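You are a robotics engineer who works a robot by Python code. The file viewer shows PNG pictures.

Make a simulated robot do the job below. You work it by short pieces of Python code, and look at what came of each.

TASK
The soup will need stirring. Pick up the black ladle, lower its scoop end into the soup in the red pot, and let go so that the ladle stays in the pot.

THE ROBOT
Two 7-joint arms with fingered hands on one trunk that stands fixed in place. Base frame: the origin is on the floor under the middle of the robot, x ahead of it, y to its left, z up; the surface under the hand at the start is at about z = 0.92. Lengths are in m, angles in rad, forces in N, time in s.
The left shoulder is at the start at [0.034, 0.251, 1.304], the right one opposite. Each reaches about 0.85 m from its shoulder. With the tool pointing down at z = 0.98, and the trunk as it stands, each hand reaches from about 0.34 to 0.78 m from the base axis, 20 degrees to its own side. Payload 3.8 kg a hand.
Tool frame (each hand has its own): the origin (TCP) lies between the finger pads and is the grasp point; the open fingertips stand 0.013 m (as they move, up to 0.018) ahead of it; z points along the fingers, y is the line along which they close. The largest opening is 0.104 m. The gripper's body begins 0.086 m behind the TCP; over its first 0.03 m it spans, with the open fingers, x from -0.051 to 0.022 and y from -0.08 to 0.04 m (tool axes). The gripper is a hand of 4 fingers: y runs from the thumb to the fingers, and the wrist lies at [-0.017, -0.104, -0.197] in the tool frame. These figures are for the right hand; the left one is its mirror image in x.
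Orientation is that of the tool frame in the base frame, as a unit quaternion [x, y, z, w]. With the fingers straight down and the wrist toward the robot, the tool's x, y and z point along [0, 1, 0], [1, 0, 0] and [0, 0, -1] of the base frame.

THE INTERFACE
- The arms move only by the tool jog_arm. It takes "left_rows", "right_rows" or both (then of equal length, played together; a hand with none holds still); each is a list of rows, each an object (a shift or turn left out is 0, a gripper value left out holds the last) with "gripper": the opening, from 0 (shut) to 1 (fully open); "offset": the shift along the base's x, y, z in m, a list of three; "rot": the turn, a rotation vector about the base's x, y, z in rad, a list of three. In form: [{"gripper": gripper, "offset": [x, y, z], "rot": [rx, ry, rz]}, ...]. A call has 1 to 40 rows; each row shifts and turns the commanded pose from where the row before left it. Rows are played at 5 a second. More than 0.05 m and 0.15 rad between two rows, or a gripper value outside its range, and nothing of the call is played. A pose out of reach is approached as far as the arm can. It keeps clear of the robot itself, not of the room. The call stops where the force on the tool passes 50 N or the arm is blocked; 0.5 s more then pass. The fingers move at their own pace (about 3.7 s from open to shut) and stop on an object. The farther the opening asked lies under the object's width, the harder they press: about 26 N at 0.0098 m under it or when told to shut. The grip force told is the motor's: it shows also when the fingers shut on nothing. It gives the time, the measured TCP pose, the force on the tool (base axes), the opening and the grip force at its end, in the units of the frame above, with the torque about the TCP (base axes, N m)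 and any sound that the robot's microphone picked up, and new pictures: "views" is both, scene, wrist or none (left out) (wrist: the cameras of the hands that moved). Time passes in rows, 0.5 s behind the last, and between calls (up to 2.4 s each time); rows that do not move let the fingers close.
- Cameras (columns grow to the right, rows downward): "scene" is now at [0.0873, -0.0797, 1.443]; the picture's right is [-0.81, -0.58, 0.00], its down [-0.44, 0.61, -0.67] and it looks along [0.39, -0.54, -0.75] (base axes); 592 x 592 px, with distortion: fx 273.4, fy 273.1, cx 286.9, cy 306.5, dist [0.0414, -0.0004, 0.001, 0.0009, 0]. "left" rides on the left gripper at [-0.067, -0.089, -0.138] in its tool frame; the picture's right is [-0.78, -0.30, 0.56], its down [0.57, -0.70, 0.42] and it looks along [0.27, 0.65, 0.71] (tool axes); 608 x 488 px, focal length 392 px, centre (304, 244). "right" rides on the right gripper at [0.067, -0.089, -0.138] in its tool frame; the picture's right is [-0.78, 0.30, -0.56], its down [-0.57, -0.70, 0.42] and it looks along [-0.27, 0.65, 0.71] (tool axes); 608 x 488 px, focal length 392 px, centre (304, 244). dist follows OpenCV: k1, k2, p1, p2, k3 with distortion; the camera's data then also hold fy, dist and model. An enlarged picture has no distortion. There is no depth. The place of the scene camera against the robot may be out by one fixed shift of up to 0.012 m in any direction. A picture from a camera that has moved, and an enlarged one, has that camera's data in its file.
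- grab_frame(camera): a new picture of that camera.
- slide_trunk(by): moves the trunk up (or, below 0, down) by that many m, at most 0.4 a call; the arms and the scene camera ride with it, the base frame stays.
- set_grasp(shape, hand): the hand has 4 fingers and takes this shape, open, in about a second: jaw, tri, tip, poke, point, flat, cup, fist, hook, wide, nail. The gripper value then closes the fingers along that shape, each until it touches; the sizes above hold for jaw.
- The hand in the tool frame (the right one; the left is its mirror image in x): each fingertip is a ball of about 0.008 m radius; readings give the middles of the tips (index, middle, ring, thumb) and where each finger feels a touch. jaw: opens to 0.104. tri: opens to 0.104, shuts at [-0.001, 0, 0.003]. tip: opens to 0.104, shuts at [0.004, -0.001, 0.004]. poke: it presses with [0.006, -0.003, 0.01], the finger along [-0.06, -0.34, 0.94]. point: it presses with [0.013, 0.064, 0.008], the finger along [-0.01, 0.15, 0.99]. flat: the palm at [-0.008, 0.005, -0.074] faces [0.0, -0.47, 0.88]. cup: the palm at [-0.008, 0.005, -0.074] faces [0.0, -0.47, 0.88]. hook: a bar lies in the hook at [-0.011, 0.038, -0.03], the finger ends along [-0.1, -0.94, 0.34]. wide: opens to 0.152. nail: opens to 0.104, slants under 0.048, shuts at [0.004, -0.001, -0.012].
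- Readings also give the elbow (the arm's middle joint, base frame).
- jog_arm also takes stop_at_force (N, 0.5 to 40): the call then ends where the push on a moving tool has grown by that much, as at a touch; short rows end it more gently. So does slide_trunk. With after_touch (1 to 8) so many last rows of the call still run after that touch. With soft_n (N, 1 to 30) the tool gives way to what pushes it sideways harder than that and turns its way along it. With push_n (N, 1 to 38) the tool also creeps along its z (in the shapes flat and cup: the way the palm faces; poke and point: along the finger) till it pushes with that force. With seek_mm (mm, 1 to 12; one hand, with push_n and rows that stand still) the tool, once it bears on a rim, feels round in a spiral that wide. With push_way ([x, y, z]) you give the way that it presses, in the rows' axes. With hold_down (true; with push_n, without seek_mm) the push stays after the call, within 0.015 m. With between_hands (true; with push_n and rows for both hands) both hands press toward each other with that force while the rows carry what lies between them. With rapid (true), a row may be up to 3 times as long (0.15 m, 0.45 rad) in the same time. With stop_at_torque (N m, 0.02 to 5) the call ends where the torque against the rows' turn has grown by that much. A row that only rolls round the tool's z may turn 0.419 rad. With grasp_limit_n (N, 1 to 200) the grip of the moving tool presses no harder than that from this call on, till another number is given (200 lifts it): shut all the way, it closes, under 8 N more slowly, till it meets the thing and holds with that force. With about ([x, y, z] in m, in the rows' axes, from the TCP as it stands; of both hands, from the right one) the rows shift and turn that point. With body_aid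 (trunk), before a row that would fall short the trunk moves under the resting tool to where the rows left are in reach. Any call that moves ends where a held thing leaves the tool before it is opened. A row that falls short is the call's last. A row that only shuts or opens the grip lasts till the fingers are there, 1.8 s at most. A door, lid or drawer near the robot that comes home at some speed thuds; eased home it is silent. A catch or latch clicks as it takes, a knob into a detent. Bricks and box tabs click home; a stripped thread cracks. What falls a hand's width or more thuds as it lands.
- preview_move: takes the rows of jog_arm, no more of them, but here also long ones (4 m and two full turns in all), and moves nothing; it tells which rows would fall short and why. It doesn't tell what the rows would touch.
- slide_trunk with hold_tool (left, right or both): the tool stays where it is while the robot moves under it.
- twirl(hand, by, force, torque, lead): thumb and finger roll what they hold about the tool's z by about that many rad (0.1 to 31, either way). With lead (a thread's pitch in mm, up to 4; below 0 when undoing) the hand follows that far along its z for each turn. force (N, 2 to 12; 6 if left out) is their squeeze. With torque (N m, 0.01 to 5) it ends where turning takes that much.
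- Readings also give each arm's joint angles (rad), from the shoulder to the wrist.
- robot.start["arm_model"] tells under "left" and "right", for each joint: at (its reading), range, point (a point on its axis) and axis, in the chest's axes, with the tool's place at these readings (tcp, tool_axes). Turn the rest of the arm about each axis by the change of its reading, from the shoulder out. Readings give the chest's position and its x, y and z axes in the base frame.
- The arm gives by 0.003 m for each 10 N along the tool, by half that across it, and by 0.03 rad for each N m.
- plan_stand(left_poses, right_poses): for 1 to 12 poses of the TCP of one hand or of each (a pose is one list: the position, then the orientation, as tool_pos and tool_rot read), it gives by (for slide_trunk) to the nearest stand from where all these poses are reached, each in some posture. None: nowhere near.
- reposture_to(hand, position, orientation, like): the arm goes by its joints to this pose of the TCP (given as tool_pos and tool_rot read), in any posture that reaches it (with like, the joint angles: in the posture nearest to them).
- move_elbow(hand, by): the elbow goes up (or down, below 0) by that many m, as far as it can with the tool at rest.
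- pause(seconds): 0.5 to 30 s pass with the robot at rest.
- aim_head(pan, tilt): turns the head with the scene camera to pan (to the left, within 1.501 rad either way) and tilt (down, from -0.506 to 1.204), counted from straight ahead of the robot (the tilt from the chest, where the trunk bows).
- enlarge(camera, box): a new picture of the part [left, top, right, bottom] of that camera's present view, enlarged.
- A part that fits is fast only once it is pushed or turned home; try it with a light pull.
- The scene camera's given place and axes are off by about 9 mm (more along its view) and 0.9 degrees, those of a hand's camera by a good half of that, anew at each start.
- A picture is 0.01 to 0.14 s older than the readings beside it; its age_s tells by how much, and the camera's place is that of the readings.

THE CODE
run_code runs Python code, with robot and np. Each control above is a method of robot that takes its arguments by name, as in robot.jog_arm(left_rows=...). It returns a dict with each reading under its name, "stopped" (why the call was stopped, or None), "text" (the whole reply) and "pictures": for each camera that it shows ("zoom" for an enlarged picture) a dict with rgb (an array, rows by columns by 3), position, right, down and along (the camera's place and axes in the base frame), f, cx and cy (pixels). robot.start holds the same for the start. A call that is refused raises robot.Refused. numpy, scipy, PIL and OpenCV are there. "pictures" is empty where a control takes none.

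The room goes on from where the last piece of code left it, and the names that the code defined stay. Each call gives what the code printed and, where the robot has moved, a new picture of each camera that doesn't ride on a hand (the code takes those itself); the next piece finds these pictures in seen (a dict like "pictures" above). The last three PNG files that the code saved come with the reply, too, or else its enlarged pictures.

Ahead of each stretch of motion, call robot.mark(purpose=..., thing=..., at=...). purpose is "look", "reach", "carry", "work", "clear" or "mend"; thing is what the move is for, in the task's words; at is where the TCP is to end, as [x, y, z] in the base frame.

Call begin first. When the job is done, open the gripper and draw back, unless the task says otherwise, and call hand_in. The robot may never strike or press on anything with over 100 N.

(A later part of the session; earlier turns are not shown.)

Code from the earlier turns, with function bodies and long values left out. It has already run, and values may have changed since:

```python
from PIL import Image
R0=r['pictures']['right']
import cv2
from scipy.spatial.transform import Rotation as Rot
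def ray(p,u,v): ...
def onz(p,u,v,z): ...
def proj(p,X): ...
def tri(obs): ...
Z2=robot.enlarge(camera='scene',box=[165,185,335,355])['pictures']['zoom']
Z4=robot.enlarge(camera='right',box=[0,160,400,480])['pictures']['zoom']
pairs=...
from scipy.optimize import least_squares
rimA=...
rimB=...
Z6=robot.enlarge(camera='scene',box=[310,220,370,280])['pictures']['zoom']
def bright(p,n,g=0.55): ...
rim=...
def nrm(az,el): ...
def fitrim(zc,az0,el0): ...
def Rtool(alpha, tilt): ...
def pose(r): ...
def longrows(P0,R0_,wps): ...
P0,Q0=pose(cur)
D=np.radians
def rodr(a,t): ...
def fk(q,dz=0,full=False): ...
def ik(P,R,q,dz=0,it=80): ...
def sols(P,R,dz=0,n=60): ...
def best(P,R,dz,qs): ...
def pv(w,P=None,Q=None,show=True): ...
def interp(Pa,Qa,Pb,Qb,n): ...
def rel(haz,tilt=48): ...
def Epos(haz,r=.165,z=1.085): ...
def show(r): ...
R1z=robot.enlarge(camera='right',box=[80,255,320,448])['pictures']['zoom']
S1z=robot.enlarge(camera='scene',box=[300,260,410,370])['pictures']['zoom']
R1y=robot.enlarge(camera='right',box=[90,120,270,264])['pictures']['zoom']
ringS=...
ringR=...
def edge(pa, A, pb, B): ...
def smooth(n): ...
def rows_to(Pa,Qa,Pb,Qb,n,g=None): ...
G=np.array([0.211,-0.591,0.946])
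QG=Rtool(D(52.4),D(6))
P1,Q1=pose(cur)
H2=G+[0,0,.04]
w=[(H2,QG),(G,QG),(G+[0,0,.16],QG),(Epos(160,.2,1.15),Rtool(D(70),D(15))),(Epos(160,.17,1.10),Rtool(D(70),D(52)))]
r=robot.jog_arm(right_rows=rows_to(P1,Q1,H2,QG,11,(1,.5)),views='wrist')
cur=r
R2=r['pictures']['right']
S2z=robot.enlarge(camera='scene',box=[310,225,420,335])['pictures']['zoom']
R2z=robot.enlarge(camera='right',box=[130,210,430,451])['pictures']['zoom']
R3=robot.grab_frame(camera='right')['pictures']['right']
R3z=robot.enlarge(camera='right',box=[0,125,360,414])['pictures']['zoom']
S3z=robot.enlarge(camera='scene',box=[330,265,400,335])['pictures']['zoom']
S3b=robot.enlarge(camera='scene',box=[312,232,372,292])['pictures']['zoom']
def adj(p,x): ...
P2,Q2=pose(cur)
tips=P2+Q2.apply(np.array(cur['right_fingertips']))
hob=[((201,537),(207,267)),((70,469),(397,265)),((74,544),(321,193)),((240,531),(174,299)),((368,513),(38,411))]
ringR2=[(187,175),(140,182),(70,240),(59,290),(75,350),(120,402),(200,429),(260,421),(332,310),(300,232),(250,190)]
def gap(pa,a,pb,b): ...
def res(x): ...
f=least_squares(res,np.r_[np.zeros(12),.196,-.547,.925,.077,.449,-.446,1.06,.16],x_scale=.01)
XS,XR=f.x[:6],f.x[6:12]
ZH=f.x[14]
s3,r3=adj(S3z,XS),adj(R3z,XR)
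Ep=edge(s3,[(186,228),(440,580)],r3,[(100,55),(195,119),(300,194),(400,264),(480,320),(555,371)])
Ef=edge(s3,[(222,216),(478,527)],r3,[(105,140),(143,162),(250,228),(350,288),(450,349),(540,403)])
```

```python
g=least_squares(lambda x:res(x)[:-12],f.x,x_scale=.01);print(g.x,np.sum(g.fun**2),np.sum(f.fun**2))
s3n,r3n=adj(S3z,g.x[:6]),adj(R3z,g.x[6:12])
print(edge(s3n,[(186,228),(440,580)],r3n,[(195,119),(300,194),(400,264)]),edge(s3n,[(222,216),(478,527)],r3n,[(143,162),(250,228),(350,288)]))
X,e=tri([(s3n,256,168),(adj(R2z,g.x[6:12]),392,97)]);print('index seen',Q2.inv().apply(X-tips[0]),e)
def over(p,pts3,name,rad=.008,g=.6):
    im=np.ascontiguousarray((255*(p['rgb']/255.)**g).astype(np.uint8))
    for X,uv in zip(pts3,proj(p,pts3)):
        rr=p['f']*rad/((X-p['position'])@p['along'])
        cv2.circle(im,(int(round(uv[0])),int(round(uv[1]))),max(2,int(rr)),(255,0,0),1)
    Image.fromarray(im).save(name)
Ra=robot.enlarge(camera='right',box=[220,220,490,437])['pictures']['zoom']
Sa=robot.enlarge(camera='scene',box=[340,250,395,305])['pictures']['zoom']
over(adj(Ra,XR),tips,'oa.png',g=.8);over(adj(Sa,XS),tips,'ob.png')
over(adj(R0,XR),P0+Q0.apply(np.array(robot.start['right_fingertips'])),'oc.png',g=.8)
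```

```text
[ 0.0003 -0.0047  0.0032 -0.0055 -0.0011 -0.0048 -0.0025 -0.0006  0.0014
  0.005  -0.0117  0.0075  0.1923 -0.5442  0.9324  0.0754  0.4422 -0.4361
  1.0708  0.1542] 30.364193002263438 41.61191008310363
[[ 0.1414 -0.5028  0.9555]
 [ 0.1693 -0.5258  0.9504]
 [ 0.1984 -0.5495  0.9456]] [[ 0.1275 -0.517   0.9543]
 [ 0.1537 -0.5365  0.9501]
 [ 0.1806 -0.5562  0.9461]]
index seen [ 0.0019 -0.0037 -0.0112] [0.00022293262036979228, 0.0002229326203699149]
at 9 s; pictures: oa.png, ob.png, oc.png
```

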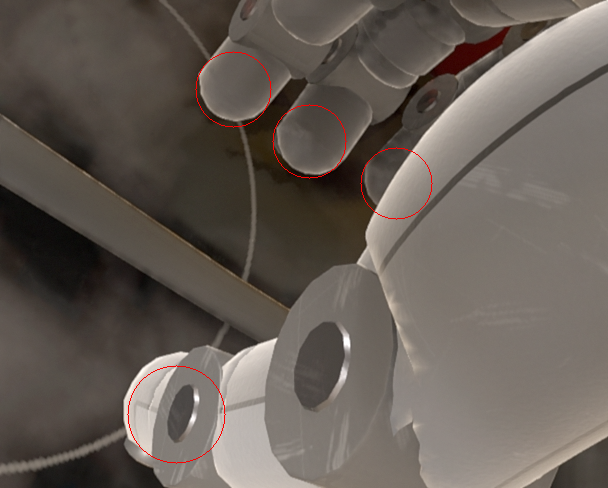

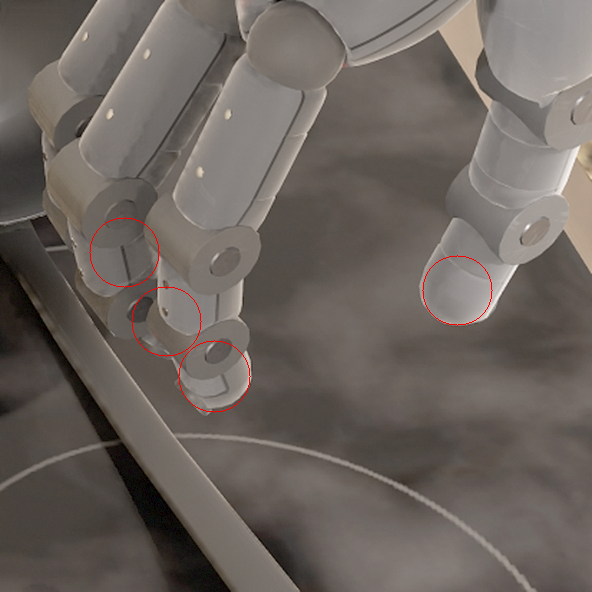

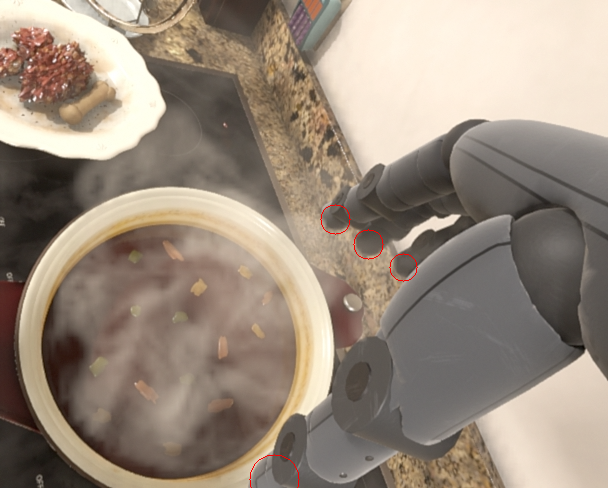

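```python
G=np.array([0.1636,-0.5285,0.943]);QG=Rtool(D(52.2),D(11.5))
P1,Q1=pose(cur)
robot.mark(purpose='reach',thing='black ladle',at=G.tolist())
r=robot.jog_arm(right_rows=rows_to(P1,Q1,G,QG,8,(.5,.38)),views='wrist',stop_at_force=8);show(r);cur=r
P2,Q2=pose(cur);tips=P2+Q2.apply(np.array(cur['right_fingertips']))
R4=r['pictures']['right'];bright(R4,'r4.png',.6)
Rb=robot.enlarge(camera='right',box=[150,210,420,427])['pictures']['zoom']
Sb=robot.enlarge(camera='scene',box=[345,280,405,340])['pictures']['zoom']
over(adj(Rb,XR),tips,'oa.png',g=.7);over(adj(Sb,XS),tips,'ob.png')
```

```text
t: 13.5
right_tool_pos: [0.1621, -0.5276, 0.9407]
right_tool_rot: [0.321, 0.942, 0.031, -0.096]
right_wrist_force: [-0.8, 0.2, -0.5]
right_ft_torque: [0.0, -0.02, 0.02]
right_opening: 0.0394
right_grasp_force: 0.2
right_shape: jaw
right_fingertips: [[0.0092, 0.0287, 0.004], [-0.0112, 0.028, 0.0038], [-0.0327, 0.0279, 0.0008], [-0.0003, -0.0286, 0.0022]]
right_joint angles: [1.374, 2.005, -2.016, 1.765, -0.77, 0.983, 1.534]
right_elbow: [-0.0747, -0.5525, 1.3185]
right joints allow a turn about the tool's z of: [0.873, -6.283]
trunk travel left (down, up): [-0.455, 0.301]
chest position: [0.017, -0.0016, 1.3029]
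head pan, tilt: [-0.949, 0.841]
at 13 s; pictures: scene, r4.png, oa.png, ob.png
```

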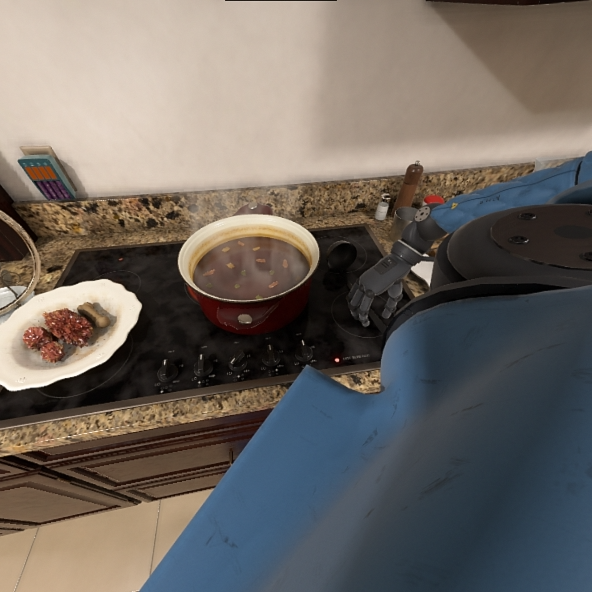

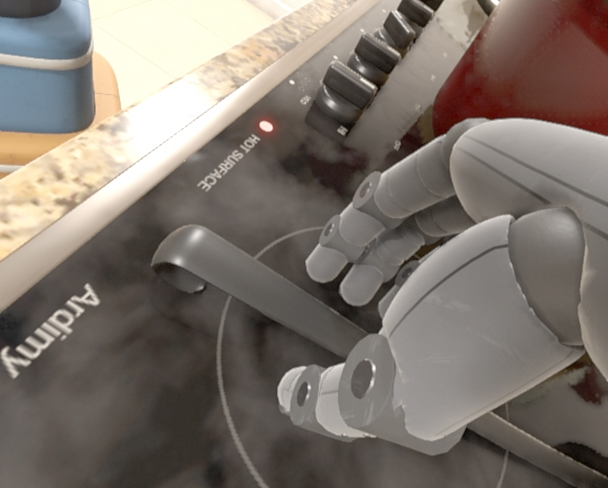

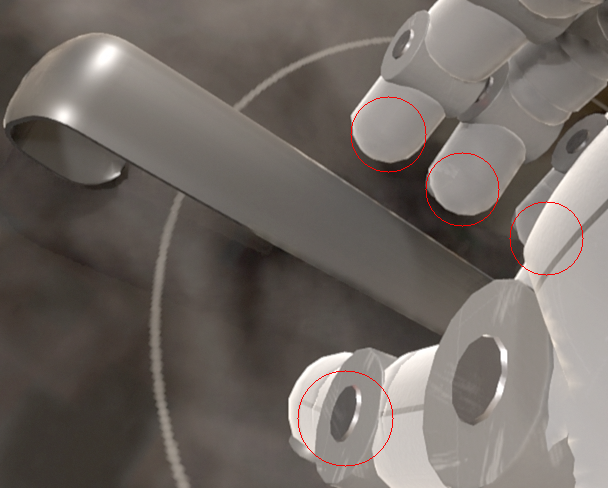

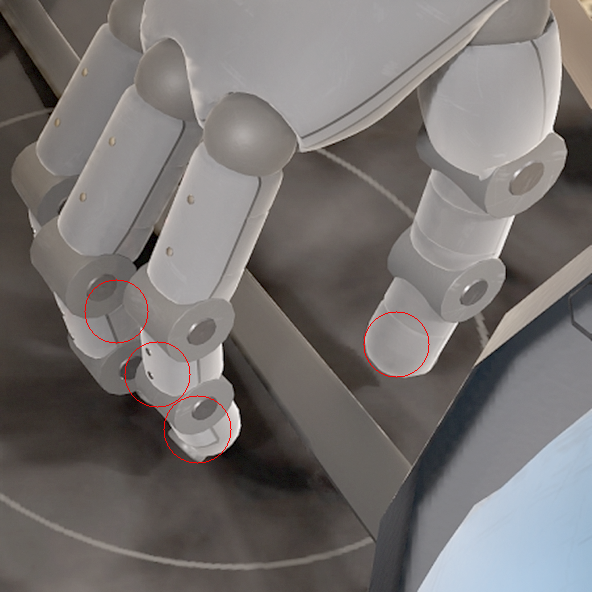

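```python
sb,rb=adj(Sb,XS),adj(Rb,XR)
Ep=edge(sb,[(235,350),(375,537)],rb,[(240,110),(320,164),(400,218),(490,280)])
Ef=edge(sb,[(245,268),(411,466)],rb,[(180,193),(270,243),(360,290),(440,332)])
T=lambda X:Q2.inv().apply(X-P2)
print(T(Ep));print(T(Ef));print(Ep,Ef)
print('index',T(tri([(sb,208,422),(rb,385,128)])[0]),'thumb',T(tri([(sb,398,345),(rb,335,399)])[0]))
print('joints',T(tri([(sb,204,408),(rb,402,45)])[0]),T(tri([(sb,475,293),(rb,346,413)])[0]))
```

```text
[[ 0.0396  0.0108  0.0018]
 [ 0.0215  0.0103  0.001 ]
 [ 0.0025  0.0099  0.0001]
 [-0.02    0.0092 -0.0008]]
[[ 0.0417 -0.0092  0.0036]
 [ 0.024  -0.0087  0.0022]
 [ 0.0056 -0.0079  0.0004]
 [-0.0116 -0.0071 -0.0013]]
[[ 0.1377 -0.4952  0.9468]
 [ 0.1516 -0.5064  0.944 ]
 [ 0.1661 -0.5182  0.9411]
 [ 0.1834 -0.5324  0.9374]] [[ 0.1235 -0.5095  0.9456]
 [ 0.1379 -0.5199  0.9434]
 [ 0.1529 -0.5304  0.9414]
 [ 0.167  -0.5403  0.9396]]
index [0.0112 0.0272 0.001 ] thumb [ 0.0029 -0.0271  0.0003]
joints [ 0.0201  0.035  -0.0129] [ 0.0117 -0.0373 -0.0199]
at 13 s; pictures: none, as the robot has not moved
```

```python
robot.mark(purpose='reach',thing='black ladle',at=(P2+[0.0005,0.0007,0.001]).tolist())
r=robot.jog_arm(right_rows=[dict(offset=[.0005,.0007,.001],gripper=.28),dict(gripper=0.0),dict(gripper=0.0)],views='wrist');show(r);cur=r
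P2,Q2=pose(cur);tips=P2+Q2.apply(np.array(cur['right_fingertips']))
R5=r['pictures']['right'];bright(R5,'r5.png',.6)
Sb=robot.enlarge(camera='scene',box=[315,235,415,335])['pictures']['zoom'];bright(Sb,'sb.png',.6)
```

```text
t: 15.8
right_tool_pos: [0.1643, -0.5254, 0.9494]
right_tool_rot: [0.32, 0.942, 0.033, -0.092]
right_wrist_force: [1.3, 0.2, 18.3]
right_mean force: [0.78, -0.14, 15.78]
right_ft_torque: [0.01, -0.01, 0.07]
right_opening: 0.0054
right_grasp_force: 6.4
right_shape: jaw
right_fingertips: [[0.0072, 0.0062, 0.0032], [-0.0107, 0.0089, 0.0021], [-0.0298, 0.0079, -0.001], [-0.0006, -0.0014, -0.0019]]
right_touch: [-, [-0.0103, 0.0036, 0.0065], [-0.0312, 0.0052, 0.0066], -]
right_joint angles: [1.37, 2.012, -1.993, 1.773, -0.768, 0.995, 1.545]
right_elbow: [-0.0778, -0.5542, 1.3188]
right joints allow a turn about the tool's z of: [0.873, -6.283]
trunk travel left (down, up): [-0.455, 0.301]
chest position: [0.0158, -0.0004, 1.3038]
head pan, tilt: [-0.949, 0.841]
at 16 s; pictures: scene, r5.png, sb.png
```

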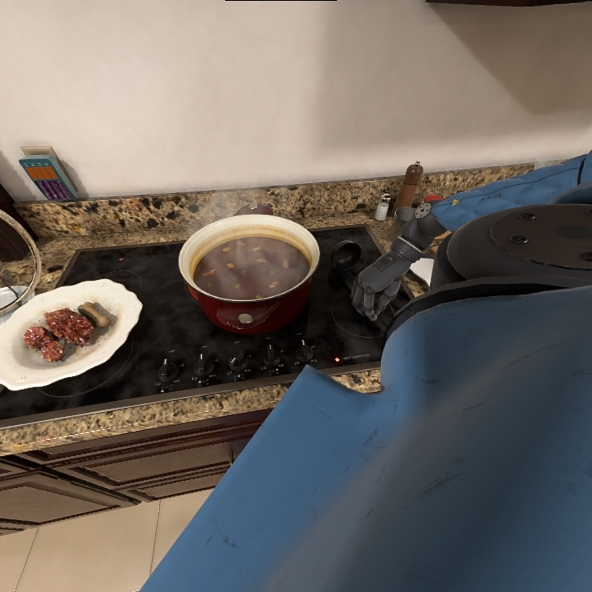

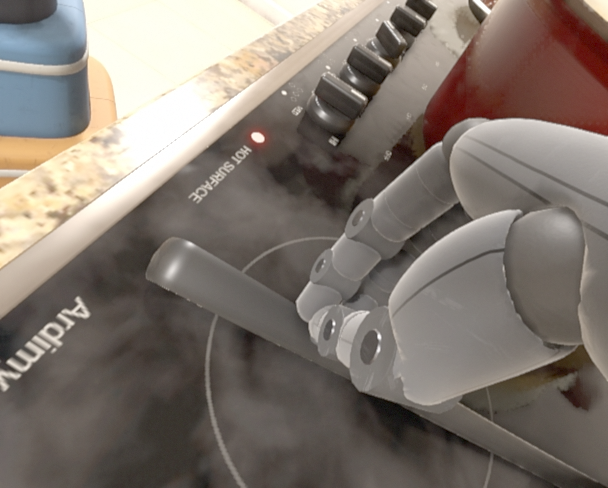

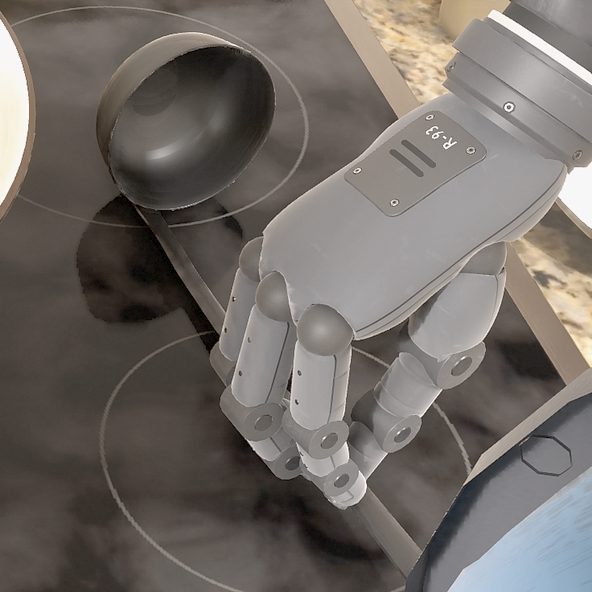

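```python
Rc=robot.enlarge(camera='right',box=[135,210,405,427])['pictures']['zoom']
Sc=robot.enlarge(camera='scene',box=[345,285,400,340])['pictures']['zoom']
over(adj(Rc,XR),tips,'oa.png',g=.7);over(adj(Sc,XS),tips,'ob.png')
print(cur['right_touch'])
print(P2+Q2.apply([[-0.0103,0.0036,0.0065],[-0.0312,0.0052,0.0066]]),tips)
```

```text
[None, [-0.0103, 0.0036, 0.0065], [-0.0312, 0.0052, 0.0066], None]
[[ 0.1735 -0.5279  0.941 ]
 [ 0.1907 -0.5391  0.9369]] [[ 0.162  -0.5158  0.9477]
 [ 0.1777 -0.5245  0.9453]
 [ 0.1925 -0.5371  0.9446]
 [ 0.1642 -0.5271  0.9511]]
at 16 s; pictures: oa.png, ob.png
```

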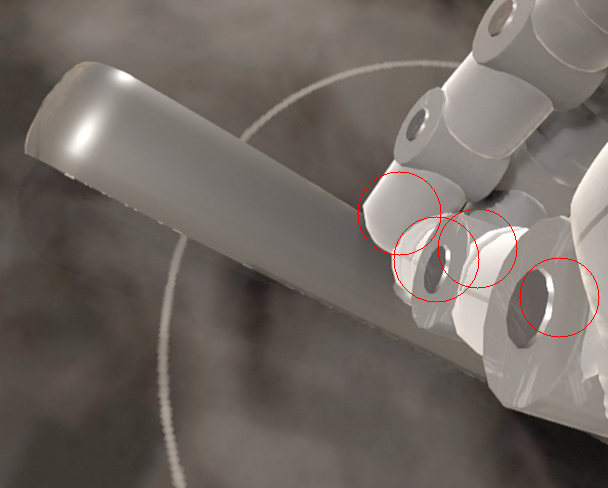

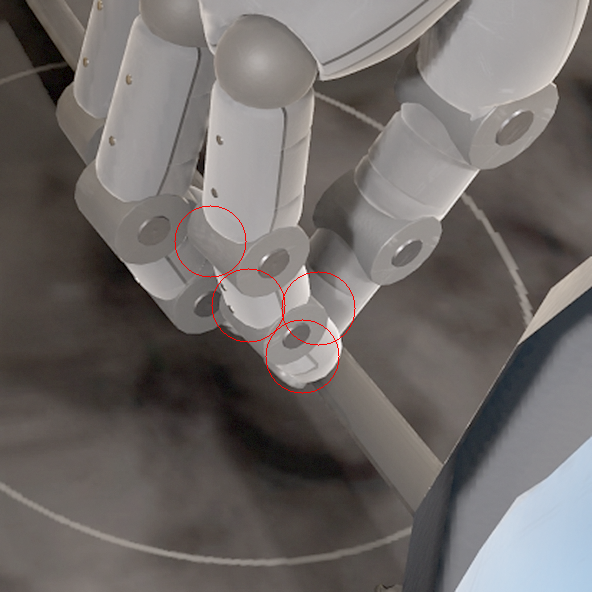

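```python
robot.mark(purpose='mend',thing='black ladle',at=[0.1626,-0.527,0.943])
r=robot.jog_arm(right_rows=[dict(offset=[0,0,.001],gripper=.2),dict(gripper=0.38),dict(),dict()],views='wrist');show(r);cur=r
P2,Q2=pose(cur);tips=P2+Q2.apply(np.array(cur['right_fingertips']))
R6=r['pictures']['right']
Rb=robot.enlarge(camera='right',box=[150,210,420,427])['pictures']['zoom']
Sb=robot.enlarge(camera='scene',box=[345,280,405,340])['pictures']['zoom']
Sd=robot.enlarge(camera='scene',box=[312,232,372,292])['pictures']['zoom'];bright(Sd,'sd.png',.5)
over(adj(Rb,XR),tips,'oa.png',g=.7);over(adj(Sb,XS),tips,'ob.png')
```

```text
t: 17.4
right_tool_pos: [0.1628, -0.527, 0.9431]
right_tool_rot: [0.32, 0.942, 0.032, -0.095]
right_wrist_force: [0.8, 0.0, -0.1]
right_mean force: [-0.34, -0.3, 0.26]
right_ft_torque: [0.0, -0.01, -0.02]
right_opening: 0.0395
right_grasp_force: 0.2
right_shape: jaw
right_fingertips: [[0.0089, 0.0275, 0.0036], [-0.0116, 0.0276, 0.0034], [-0.0317, 0.0282, -0.0007], [0.0006, -0.0281, 0.0028]]
right_joint angles: [1.37, 2.009, -2.007, 1.772, -0.77, 0.984, 1.541]
right_elbow: [-0.0783, -0.5541, 1.3187]
right joints allow a turn about the tool's z of: [0.873, -6.283]
trunk travel left (down, up): [-0.455, 0.301]
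chest position: [0.0176, -0.0024, 1.3043]
head pan, tilt: [-0.949, 0.841]
at 17 s; pictures: scene, sd.png, oa.png, ob.png
```

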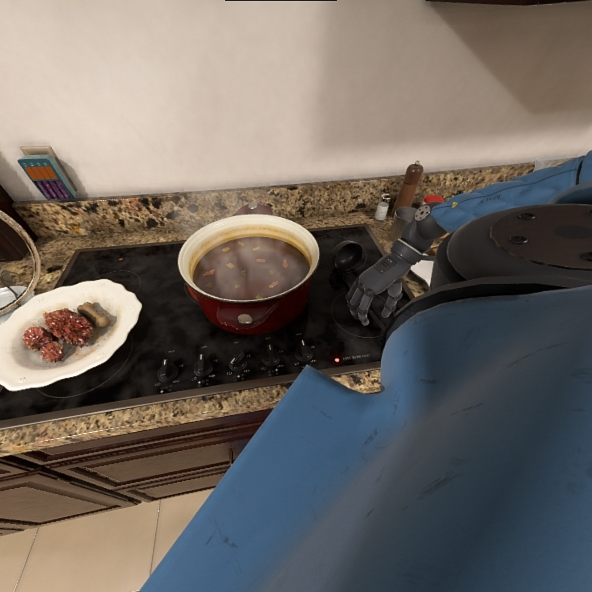

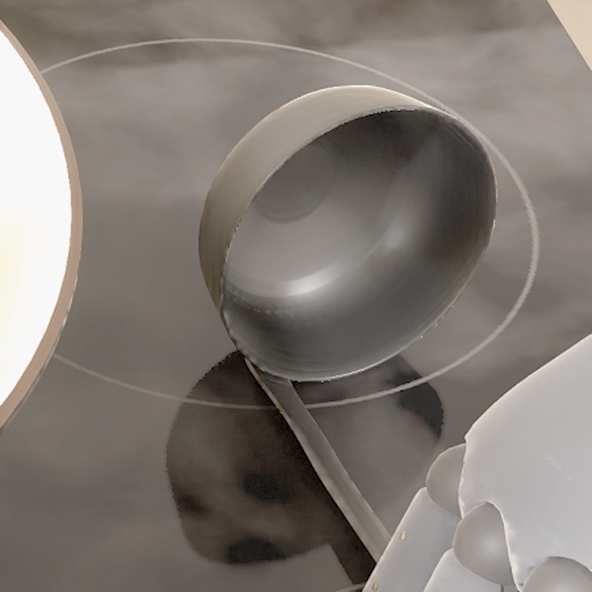

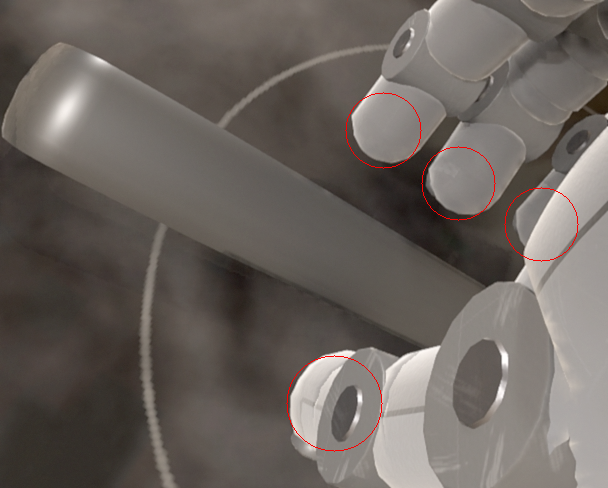

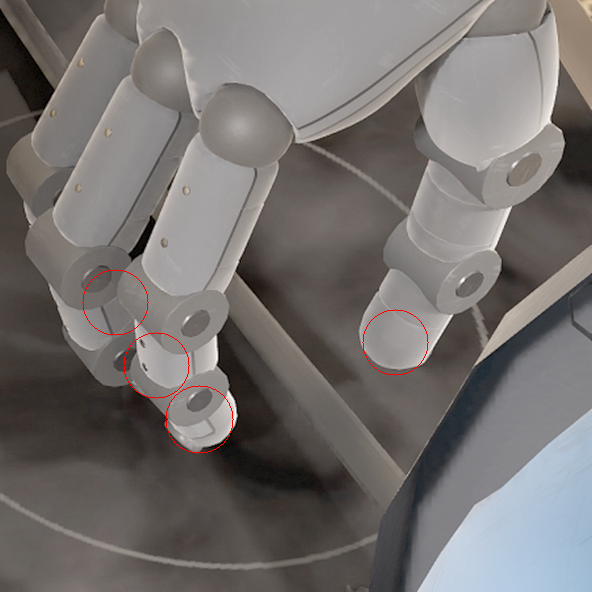

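```python
def fitrim2(p,pts_,zc):
    def res(x):
        c=np.array([x[0],x[1],zc]);n=nrm(x[2],x[3]);r=[]
        for u,v in pts_:
            o,d=ray(p,u,v);X=o+d*((c-o)@n)/(d@n);r.append(np.linalg.norm(X-c)-x[4])
        return r
    c0=onz(p,*np.mean(pts_,0),zc)
    f=least_squares(res,[c0[0],c0[1],2.5,.15,.045]);return np.array([*f.x[:2],zc]),nrm(*f.x[2:4]),f.x,np.abs(f.fun).max()
rimN=[(400,109),(450,116),(483,148),(496,195),(488,245),(460,298),(420,342),(370,371),(315,381),(268,372),(236,343),(222,300),(229,245),(255,196),(295,153),(345,121)]
for p,pp,nk in((adj(Z6,XS),rim,(260,359)),(adj(Sd,XS),rimN,(268,372))):
    c,n,x,e=fitrim2(p,pp,ZH+.044);o,d=ray(p,*nk);N=o+d*((c-o)@n)/(d@n)
    side=np.cross([0,0,-1],n);side/=np.linalg.norm(side)
    print(c,np.degrees(x[2:4]),x[4],e,'neck',N,'roll',np.degrees(np.arcsin((N-c)@side/np.linalg.norm(N-c))))
sb,rb,sc,rc=adj(Sb,XS),adj(Rb,XR),adj(Sc,XS),adj(Rc,XR)
print('loaded');print(edge(sc,[(323,385),(420,514)],rc,[(244,137),(362,208)]));print(edge(sc,[(342,340),(442,464)],rc,[(185,234),(330,304),(485,380)]))
Ep=edge(sb,[(260,378),(382,527)],rb,[(222,127),(350,203),(485,286)]);Ef=edge(sb,[(237,273),(405,472)],rb,[(163,223),(300,290),(425,347)])
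print('now');print(Ep,T(Ep));print(Ef,T(Ef))
def avg(cam,box,name,gain,n=4):
    ims=[robot.enlarge(camera=cam,box=box)['pictures']['zoom'] for i in range(n)]
    a=np.mean([i['rgb'] for i in ims],0);im=Image.fromarray(np.clip(a*gain,0,255).astype(np.uint8))
    im.resize((im.width*3//2,im.height*3//2),Image.BICUBIC).save(name);return ims[0]
Se=avg('scene',[358,298,398,338],'se.png',3.0)
Re=avg('right',[110,200,290,344],'re.png',2.2)
Rf=avg('right',[408,328,608,488],'rf.png',2.2)
```

```text
[ 0.3545 -0.6959  0.9664] [142.1987   9.0604] 0.04194252845089163 0.0006702839752158532 neck [ 0.3504 -0.6904  0.9249] roll 2.561912955256241
[ 0.3003 -0.6575  0.9664] [145.013    8.6519] 0.04161002801322625 0.00044020764986937855 neck [ 0.3107 -0.6341  0.9337] roll 37.198753937884256
loaded
[[ 0.1352 -0.4973  0.9487]
 [ 0.1557 -0.5131  0.9458]]
[[ 0.1233 -0.5108  0.9396]
 [ 0.1476 -0.5276  0.9376]
 [ 0.1756 -0.5472  0.9351]]
now
[[ 0.1361 -0.4978  0.9459]
 [ 0.1589 -0.5145  0.942 ]
 [ 0.1852 -0.5339  0.937 ]] [[ 0.0387  0.0069  0.005 ]
 [ 0.0103  0.0076  0.0032]
 [-0.0227  0.0081  0.0016]]
[[ 0.1235 -0.5122  0.9393]
 [ 0.1463 -0.5277  0.9368]
 [ 0.1685 -0.5422  0.9349]] [[ 0.0386 -0.0122  0.0117]
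 [ 0.0112 -0.0106  0.0087]
 [-0.0152 -0.0086  0.0053]]
at 17 s; pictures: se.png, re.png, rf.png
```

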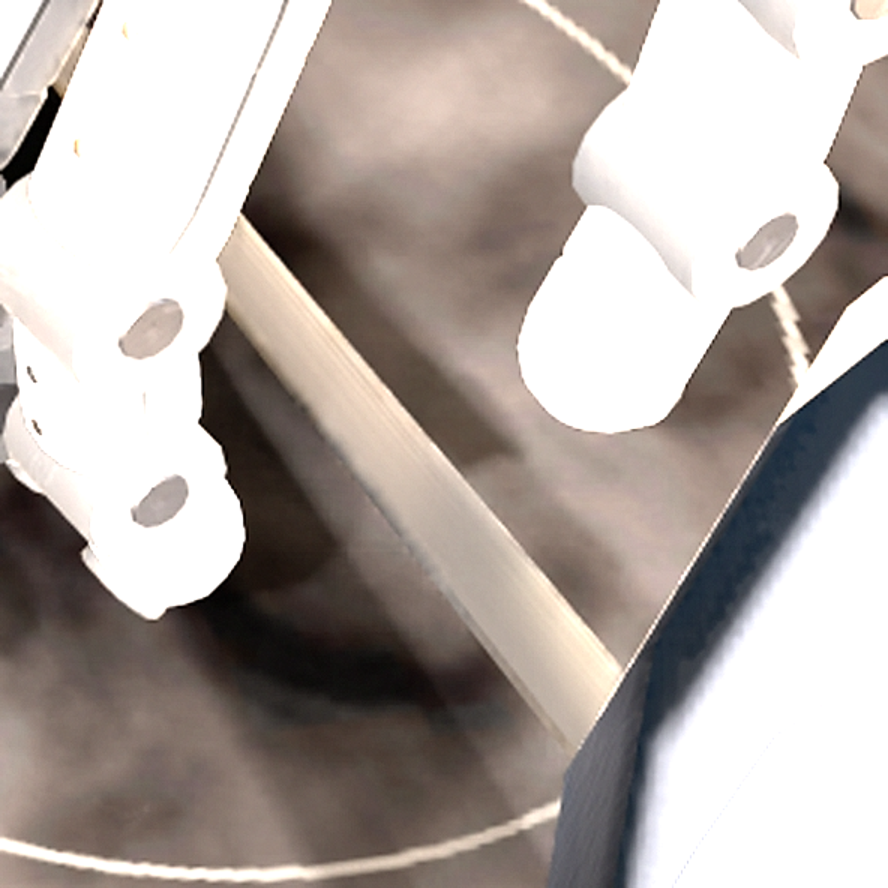

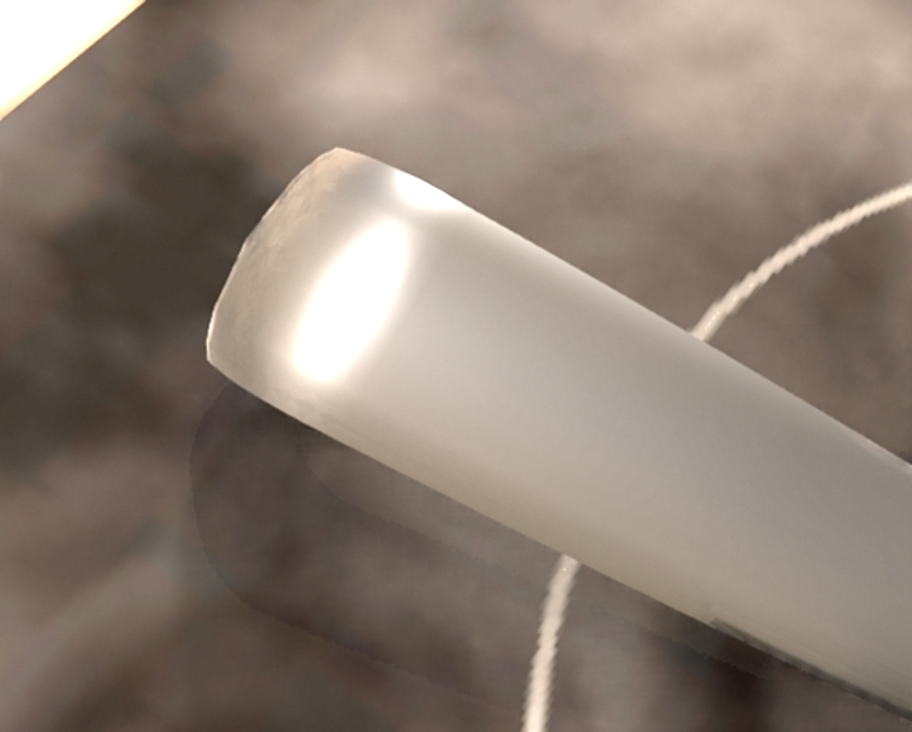

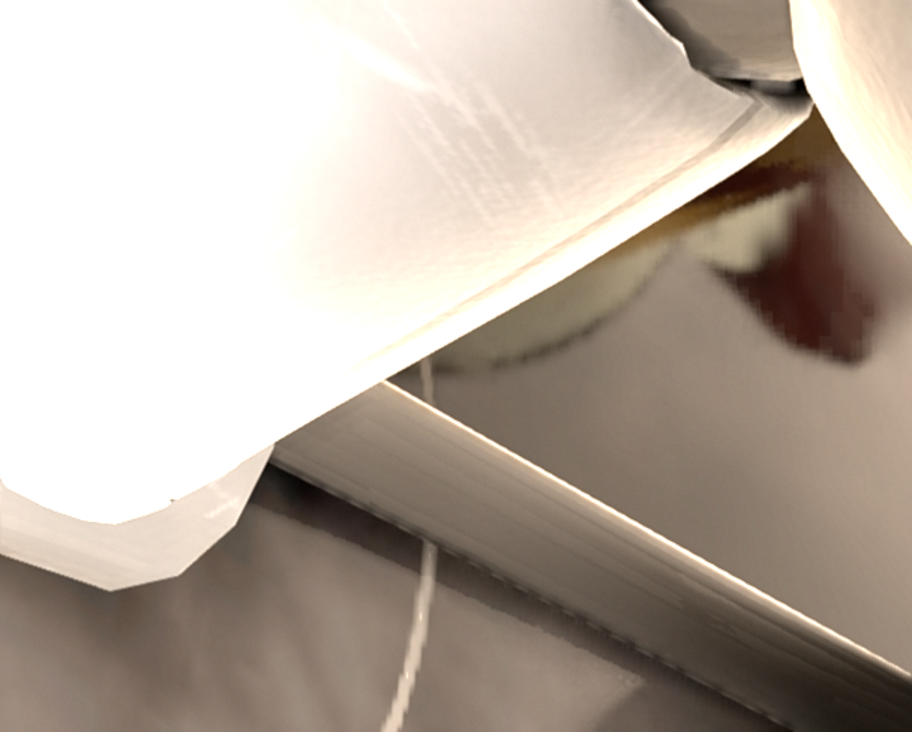

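```python
se=adj(Se,XS);k=1/1.5
Ep=edge(se,[(226*k,310*k),(570*k,765*k)],rb,[(222,127),(350,203),(485,286)]);Ef=edge(se,[(242*k,213*k),(622*k,670*k)],rb,[(163,223),(300,290),(425,347)])
print(Ep,'\n',T(Ep));print(Ef,'\n',T(Ef))
print('index',T(tri([(sb,205,415),(rb,385,128)])[0]),'thumb',T(tri([(sb,393,342),(rb,336,398)])[0]))
```

```text
[[ 0.1355 -0.4986  0.9474]
 [ 0.1575 -0.5154  0.9444]
 [ 0.1825 -0.5348  0.9406]] 
 [[ 0.039   0.0059  0.0035]
 [ 0.0113  0.006   0.0009]
 [-0.0205  0.0058 -0.0016]]
[[ 0.1237 -0.512   0.9388]
 [ 0.1465 -0.5276  0.9364]
 [ 0.1686 -0.5422  0.9348]] 
 [[ 0.0385 -0.0119  0.0122]
 [ 0.011  -0.0104  0.0091]
 [-0.0153 -0.0085  0.0054]]
index [0.0095 0.0267 0.0018] thumb [ 0.0008 -0.0274  0.0023]
at 17 s; pictures: none, as the robot has not moved
```

```python
P1,Q1=pose(cur)
G=P1+Q1.apply([0.004,-0.002,0]);G[2]=0.938;QG=Rtool(D(55),D(6))
robot.mark(purpose='mend',thing='black ladle',at=G.tolist())
rows=rows_to(P1,Q1,G,QG,4,(.38,.27))+[dict(gripper=g_) for g_ in(.23,.19,.155,.125,.125)]
r=robot.jog_arm(right_rows=rows,views='wrist');show(r);cur=r
def look():
    global P2,Q2,tips,Rb,Sb,Sd
    P2,Q2=pose(cur);tips=P2+Q2.apply(np.array(cur['right_fingertips']))
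    Rb=robot.enlarge(camera='right',box=[130,210,400,427])['pictures']['zoom']
    Sb=robot.enlarge(camera='scene',box=[345,280,405,340])['pictures']['zoom']
    Sd=robot.enlarge(camera='scene',box=[318,232,388,302])['pictures']['zoom'];bright(Sd,'sd.png',.5)
    over(adj(Rb,XR),tips,'oa.png',g=.6);over(adj(Sb,XS),tips,'ob.png',g=.5)
look()
```

```text
t: 20.7
right_tool_pos: [0.1593, -0.5268, 0.939]
right_tool_rot: [0.3, 0.952, 0.017, -0.05]
right_wrist_force: [-0.7, 0.1, 0.4]
right_mean force: [-0.02, -0.03, -0.03]
right_ft_torque: [-0.02, -0.01, 0.03]
right_opening: 0.0097
right_grasp_force: 2.6
right_shape: jaw
right_fingertips: [[0.0082, 0.0106, 0.003], [-0.0103, 0.0119, 0.0023], [-0.0307, 0.0116, 0.0001], [0.0006, -0.0079, 0.0004]]
right_touch: [-, -, [-0.03, 0.0045, -0.0035], [-0.0002, 0.0002, 0.001]]
right_joint angles: [1.421, 2.061, -2.054, 1.82, -0.822, 0.932, 1.464]
right_elbow: [-0.0929, -0.5465, 1.3149]
right joints allow a turn about the tool's z of: [3.316, -6.283]
trunk travel left (down, up): [-0.455, 0.301]
chest position: [0.0166, -0.0035, 1.3034]
head pan, tilt: [-0.949, 0.841]
at 21 s; pictures: scene, sd.png, oa.png, ob.png
```

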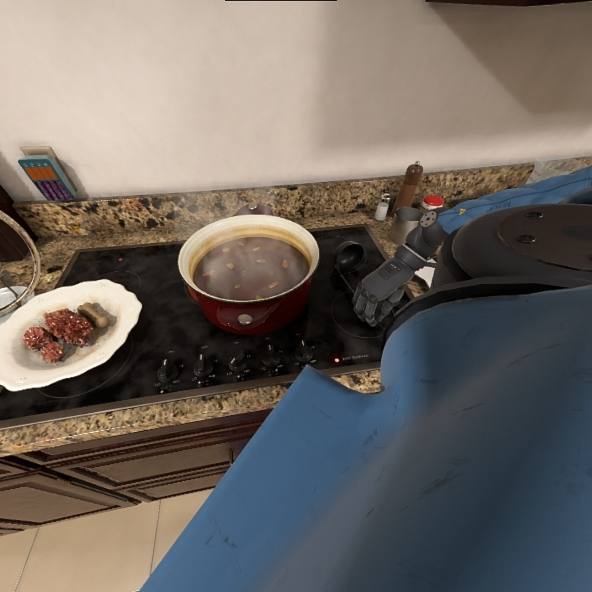

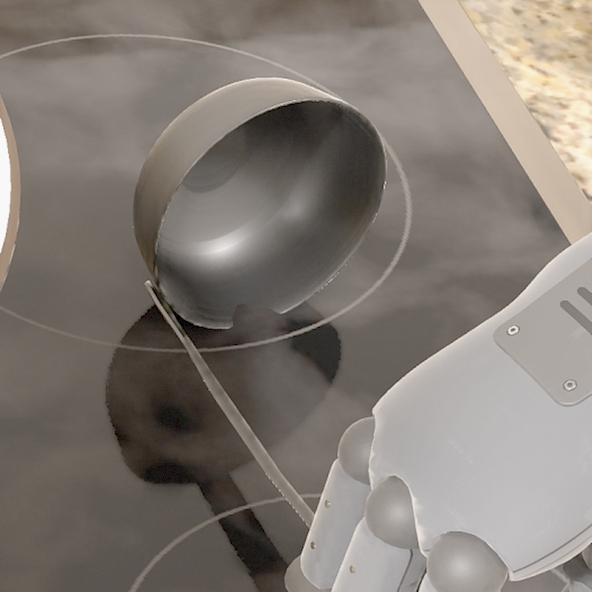

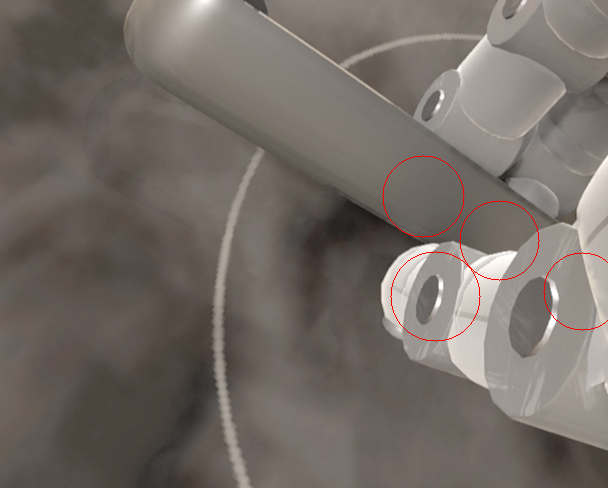

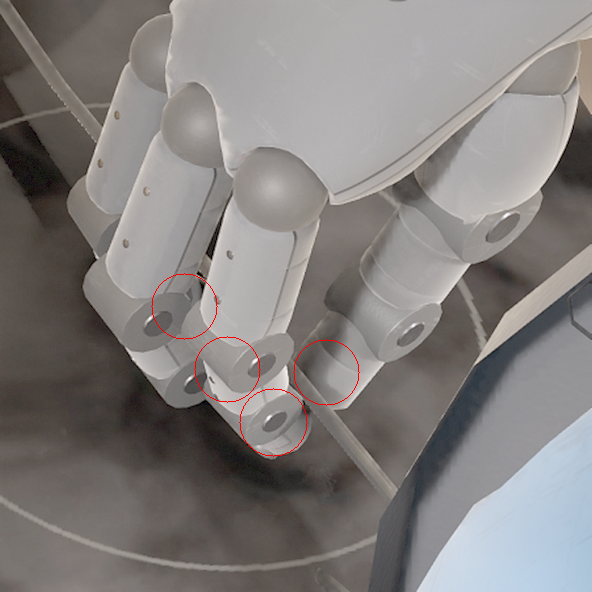

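```python
sb,rb=adj(Sb,XS),adj(Rb,XR)
for A in([(310,412),(385,503)],[(305,385),(395,487)]):
    print(T(edge(sb,A,rb,[(340,65),(450,143),(555,218)])),'\n',T(edge(sb,A,rb,[(260,148),(340,195),(425,243)])))
Se=avg('scene',[362,304,394,336],'se.png',2.2)
Re=avg('right',[170,170,390,346],'re.png',1.7)
R7=cur['pictures']['right'];bright(R7,'r7.png',.6)
```

```text
[[ 0.0383  0.0118 -0.0126]
 [ 0.0139  0.0119 -0.0127]
 [-0.0114  0.012  -0.0127]] 
 [[0.0402 0.     0.0042]
 [0.0235 0.0006 0.0034]
 [0.0049 0.0015 0.0022]]
[[ 0.0391  0.0094 -0.0154]
 [ 0.0151  0.0099 -0.015 ]
 [-0.01    0.0104 -0.0145]] 
 [[ 0.041  -0.0024  0.0005]
 [ 0.0246 -0.0015  0.0002]
 [ 0.0063 -0.0004 -0.0005]]
at 21 s; pictures: se.png, re.png, r7.png
```

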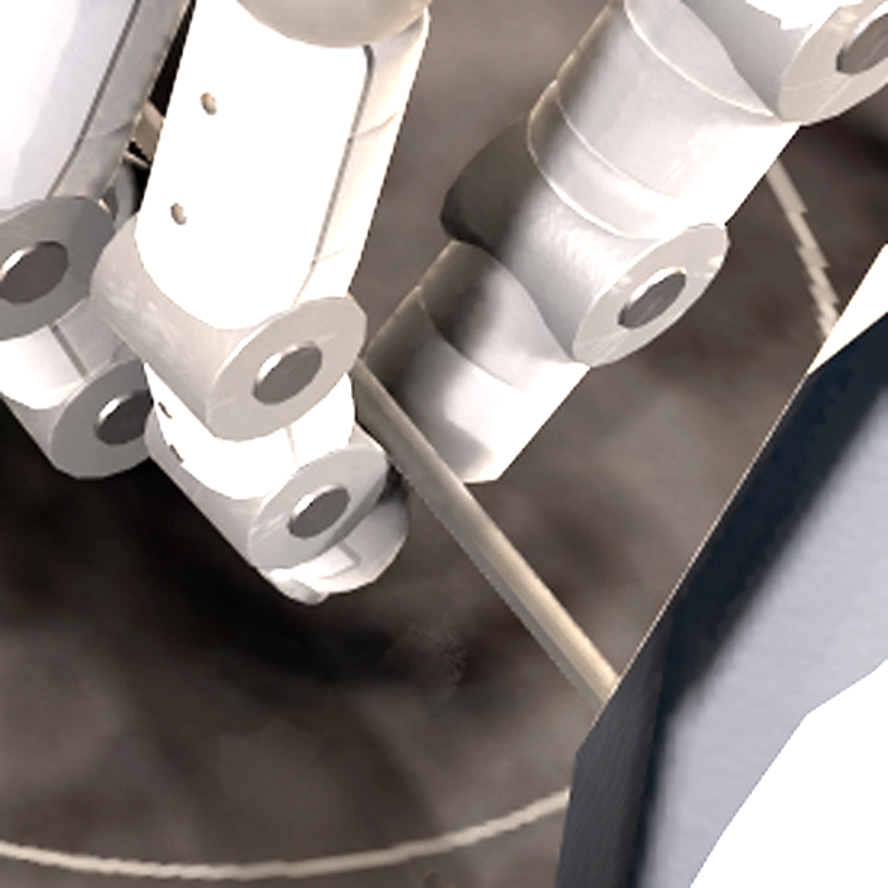

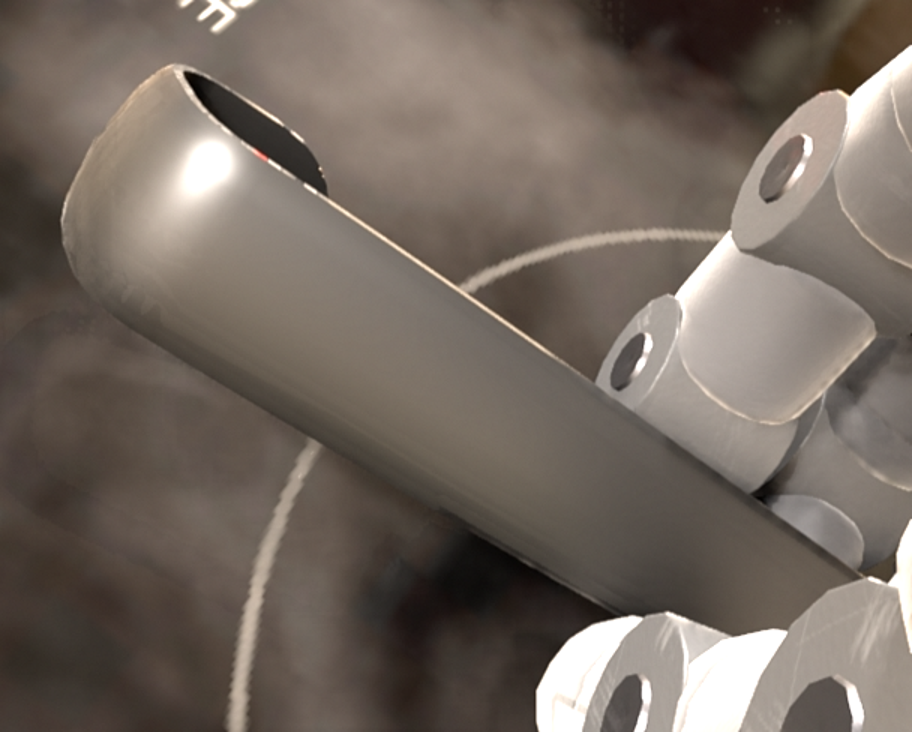

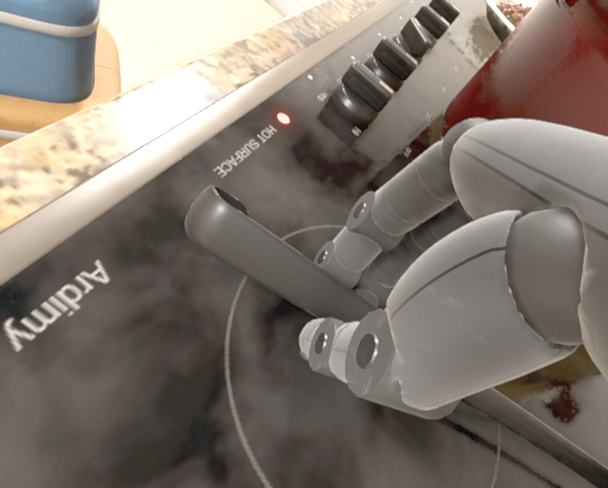

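```python
def RT(al,tilt,rho): return Rtool(D(al),D(tilt))*Rot.from_rotvec([D(rho),0,0])
P1,Q1=pose(cur)
QG=RT(55.5,6,22);C=P1+Q1.apply([0,0.0035,0]);C[2]=0.941
G=C-QG.apply([0,0,0.002]);print(G)
for haz in(145,165,185):
  for rho in(22,40,60):
    w=[(G,QG),(G+[0,0,.18],QG),(Epos(haz,.2,1.15),RT(haz-90,15,(22+rho)/2)),(Epos(haz,.17,1.10),RT(haz-90,52,rho))]
    print(haz,rho,pv(w,P1,Q1)[:140])
```

```text
[ 0.1619 -0.5234  0.9428]
145 22 every row is in reach
145 40 every row is in reach
145 60 every row is in reach
165 22 every row is in reach
165 40 every row is in reach
165 60 every row is in reach
185 22 every row is in reach
185 40 every row is in reach
185 60 every row is in reach
at 21 s; pictures: scene
```

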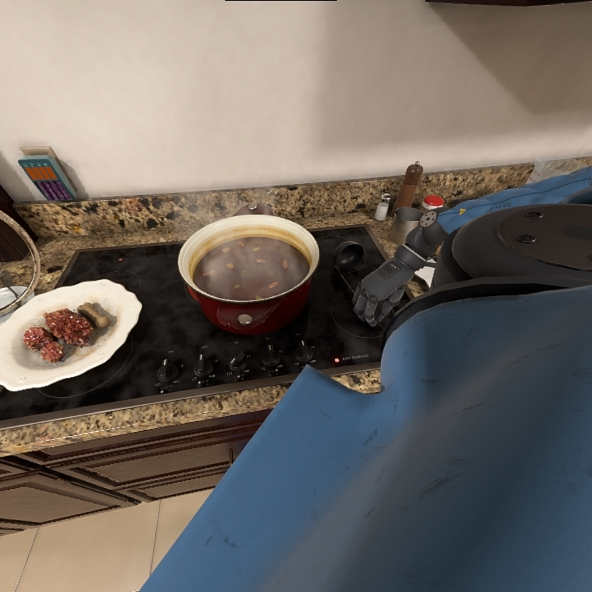

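```python
robot.mark(purpose='mend',thing='black ladle',at=G.tolist())
G[2]=0.9422
rows=rows_to(P1,Q1,G,QG,6)
rows[0]['gripper']=.19
r=robot.jog_arm(right_rows=rows,views='wrist');show(r);cur=r;look()
```

```text
t: 22.4
right_tool_pos: [0.1606, -0.5221, 0.942]
right_tool_rot: [0.282, 0.939, -0.169, -0.102]
right_wrist_force: [-0.1, -0.5, -0.1]
right_ft_torque: [-0.01, -0.03, -0.01]
right_opening: 0.0185
right_grasp_force: 0.1
right_shape: jaw
right_fingertips: [[0.0076, 0.0172, 0.0038], [-0.0112, 0.0166, 0.0036], [-0.0314, 0.0178, 0.0001], [-0.0002, -0.0193, 0.0029]]
right_joint angles: [1.112, 1.976, -1.758, 2.059, -1.367, 0.84, 2.077]
right_elbow: [-0.0547, -0.5576, 1.3516]
right joints allow a turn about the tool's z of: [0.524, -4.189]
trunk travel left (down, up): [-0.455, 0.301]
chest position: [0.0168, -0.0034, 1.3034]
head pan, tilt: [-0.949, 0.841]
at 22 s; pictures: scene, sd.png, oa.png, ob.png
```

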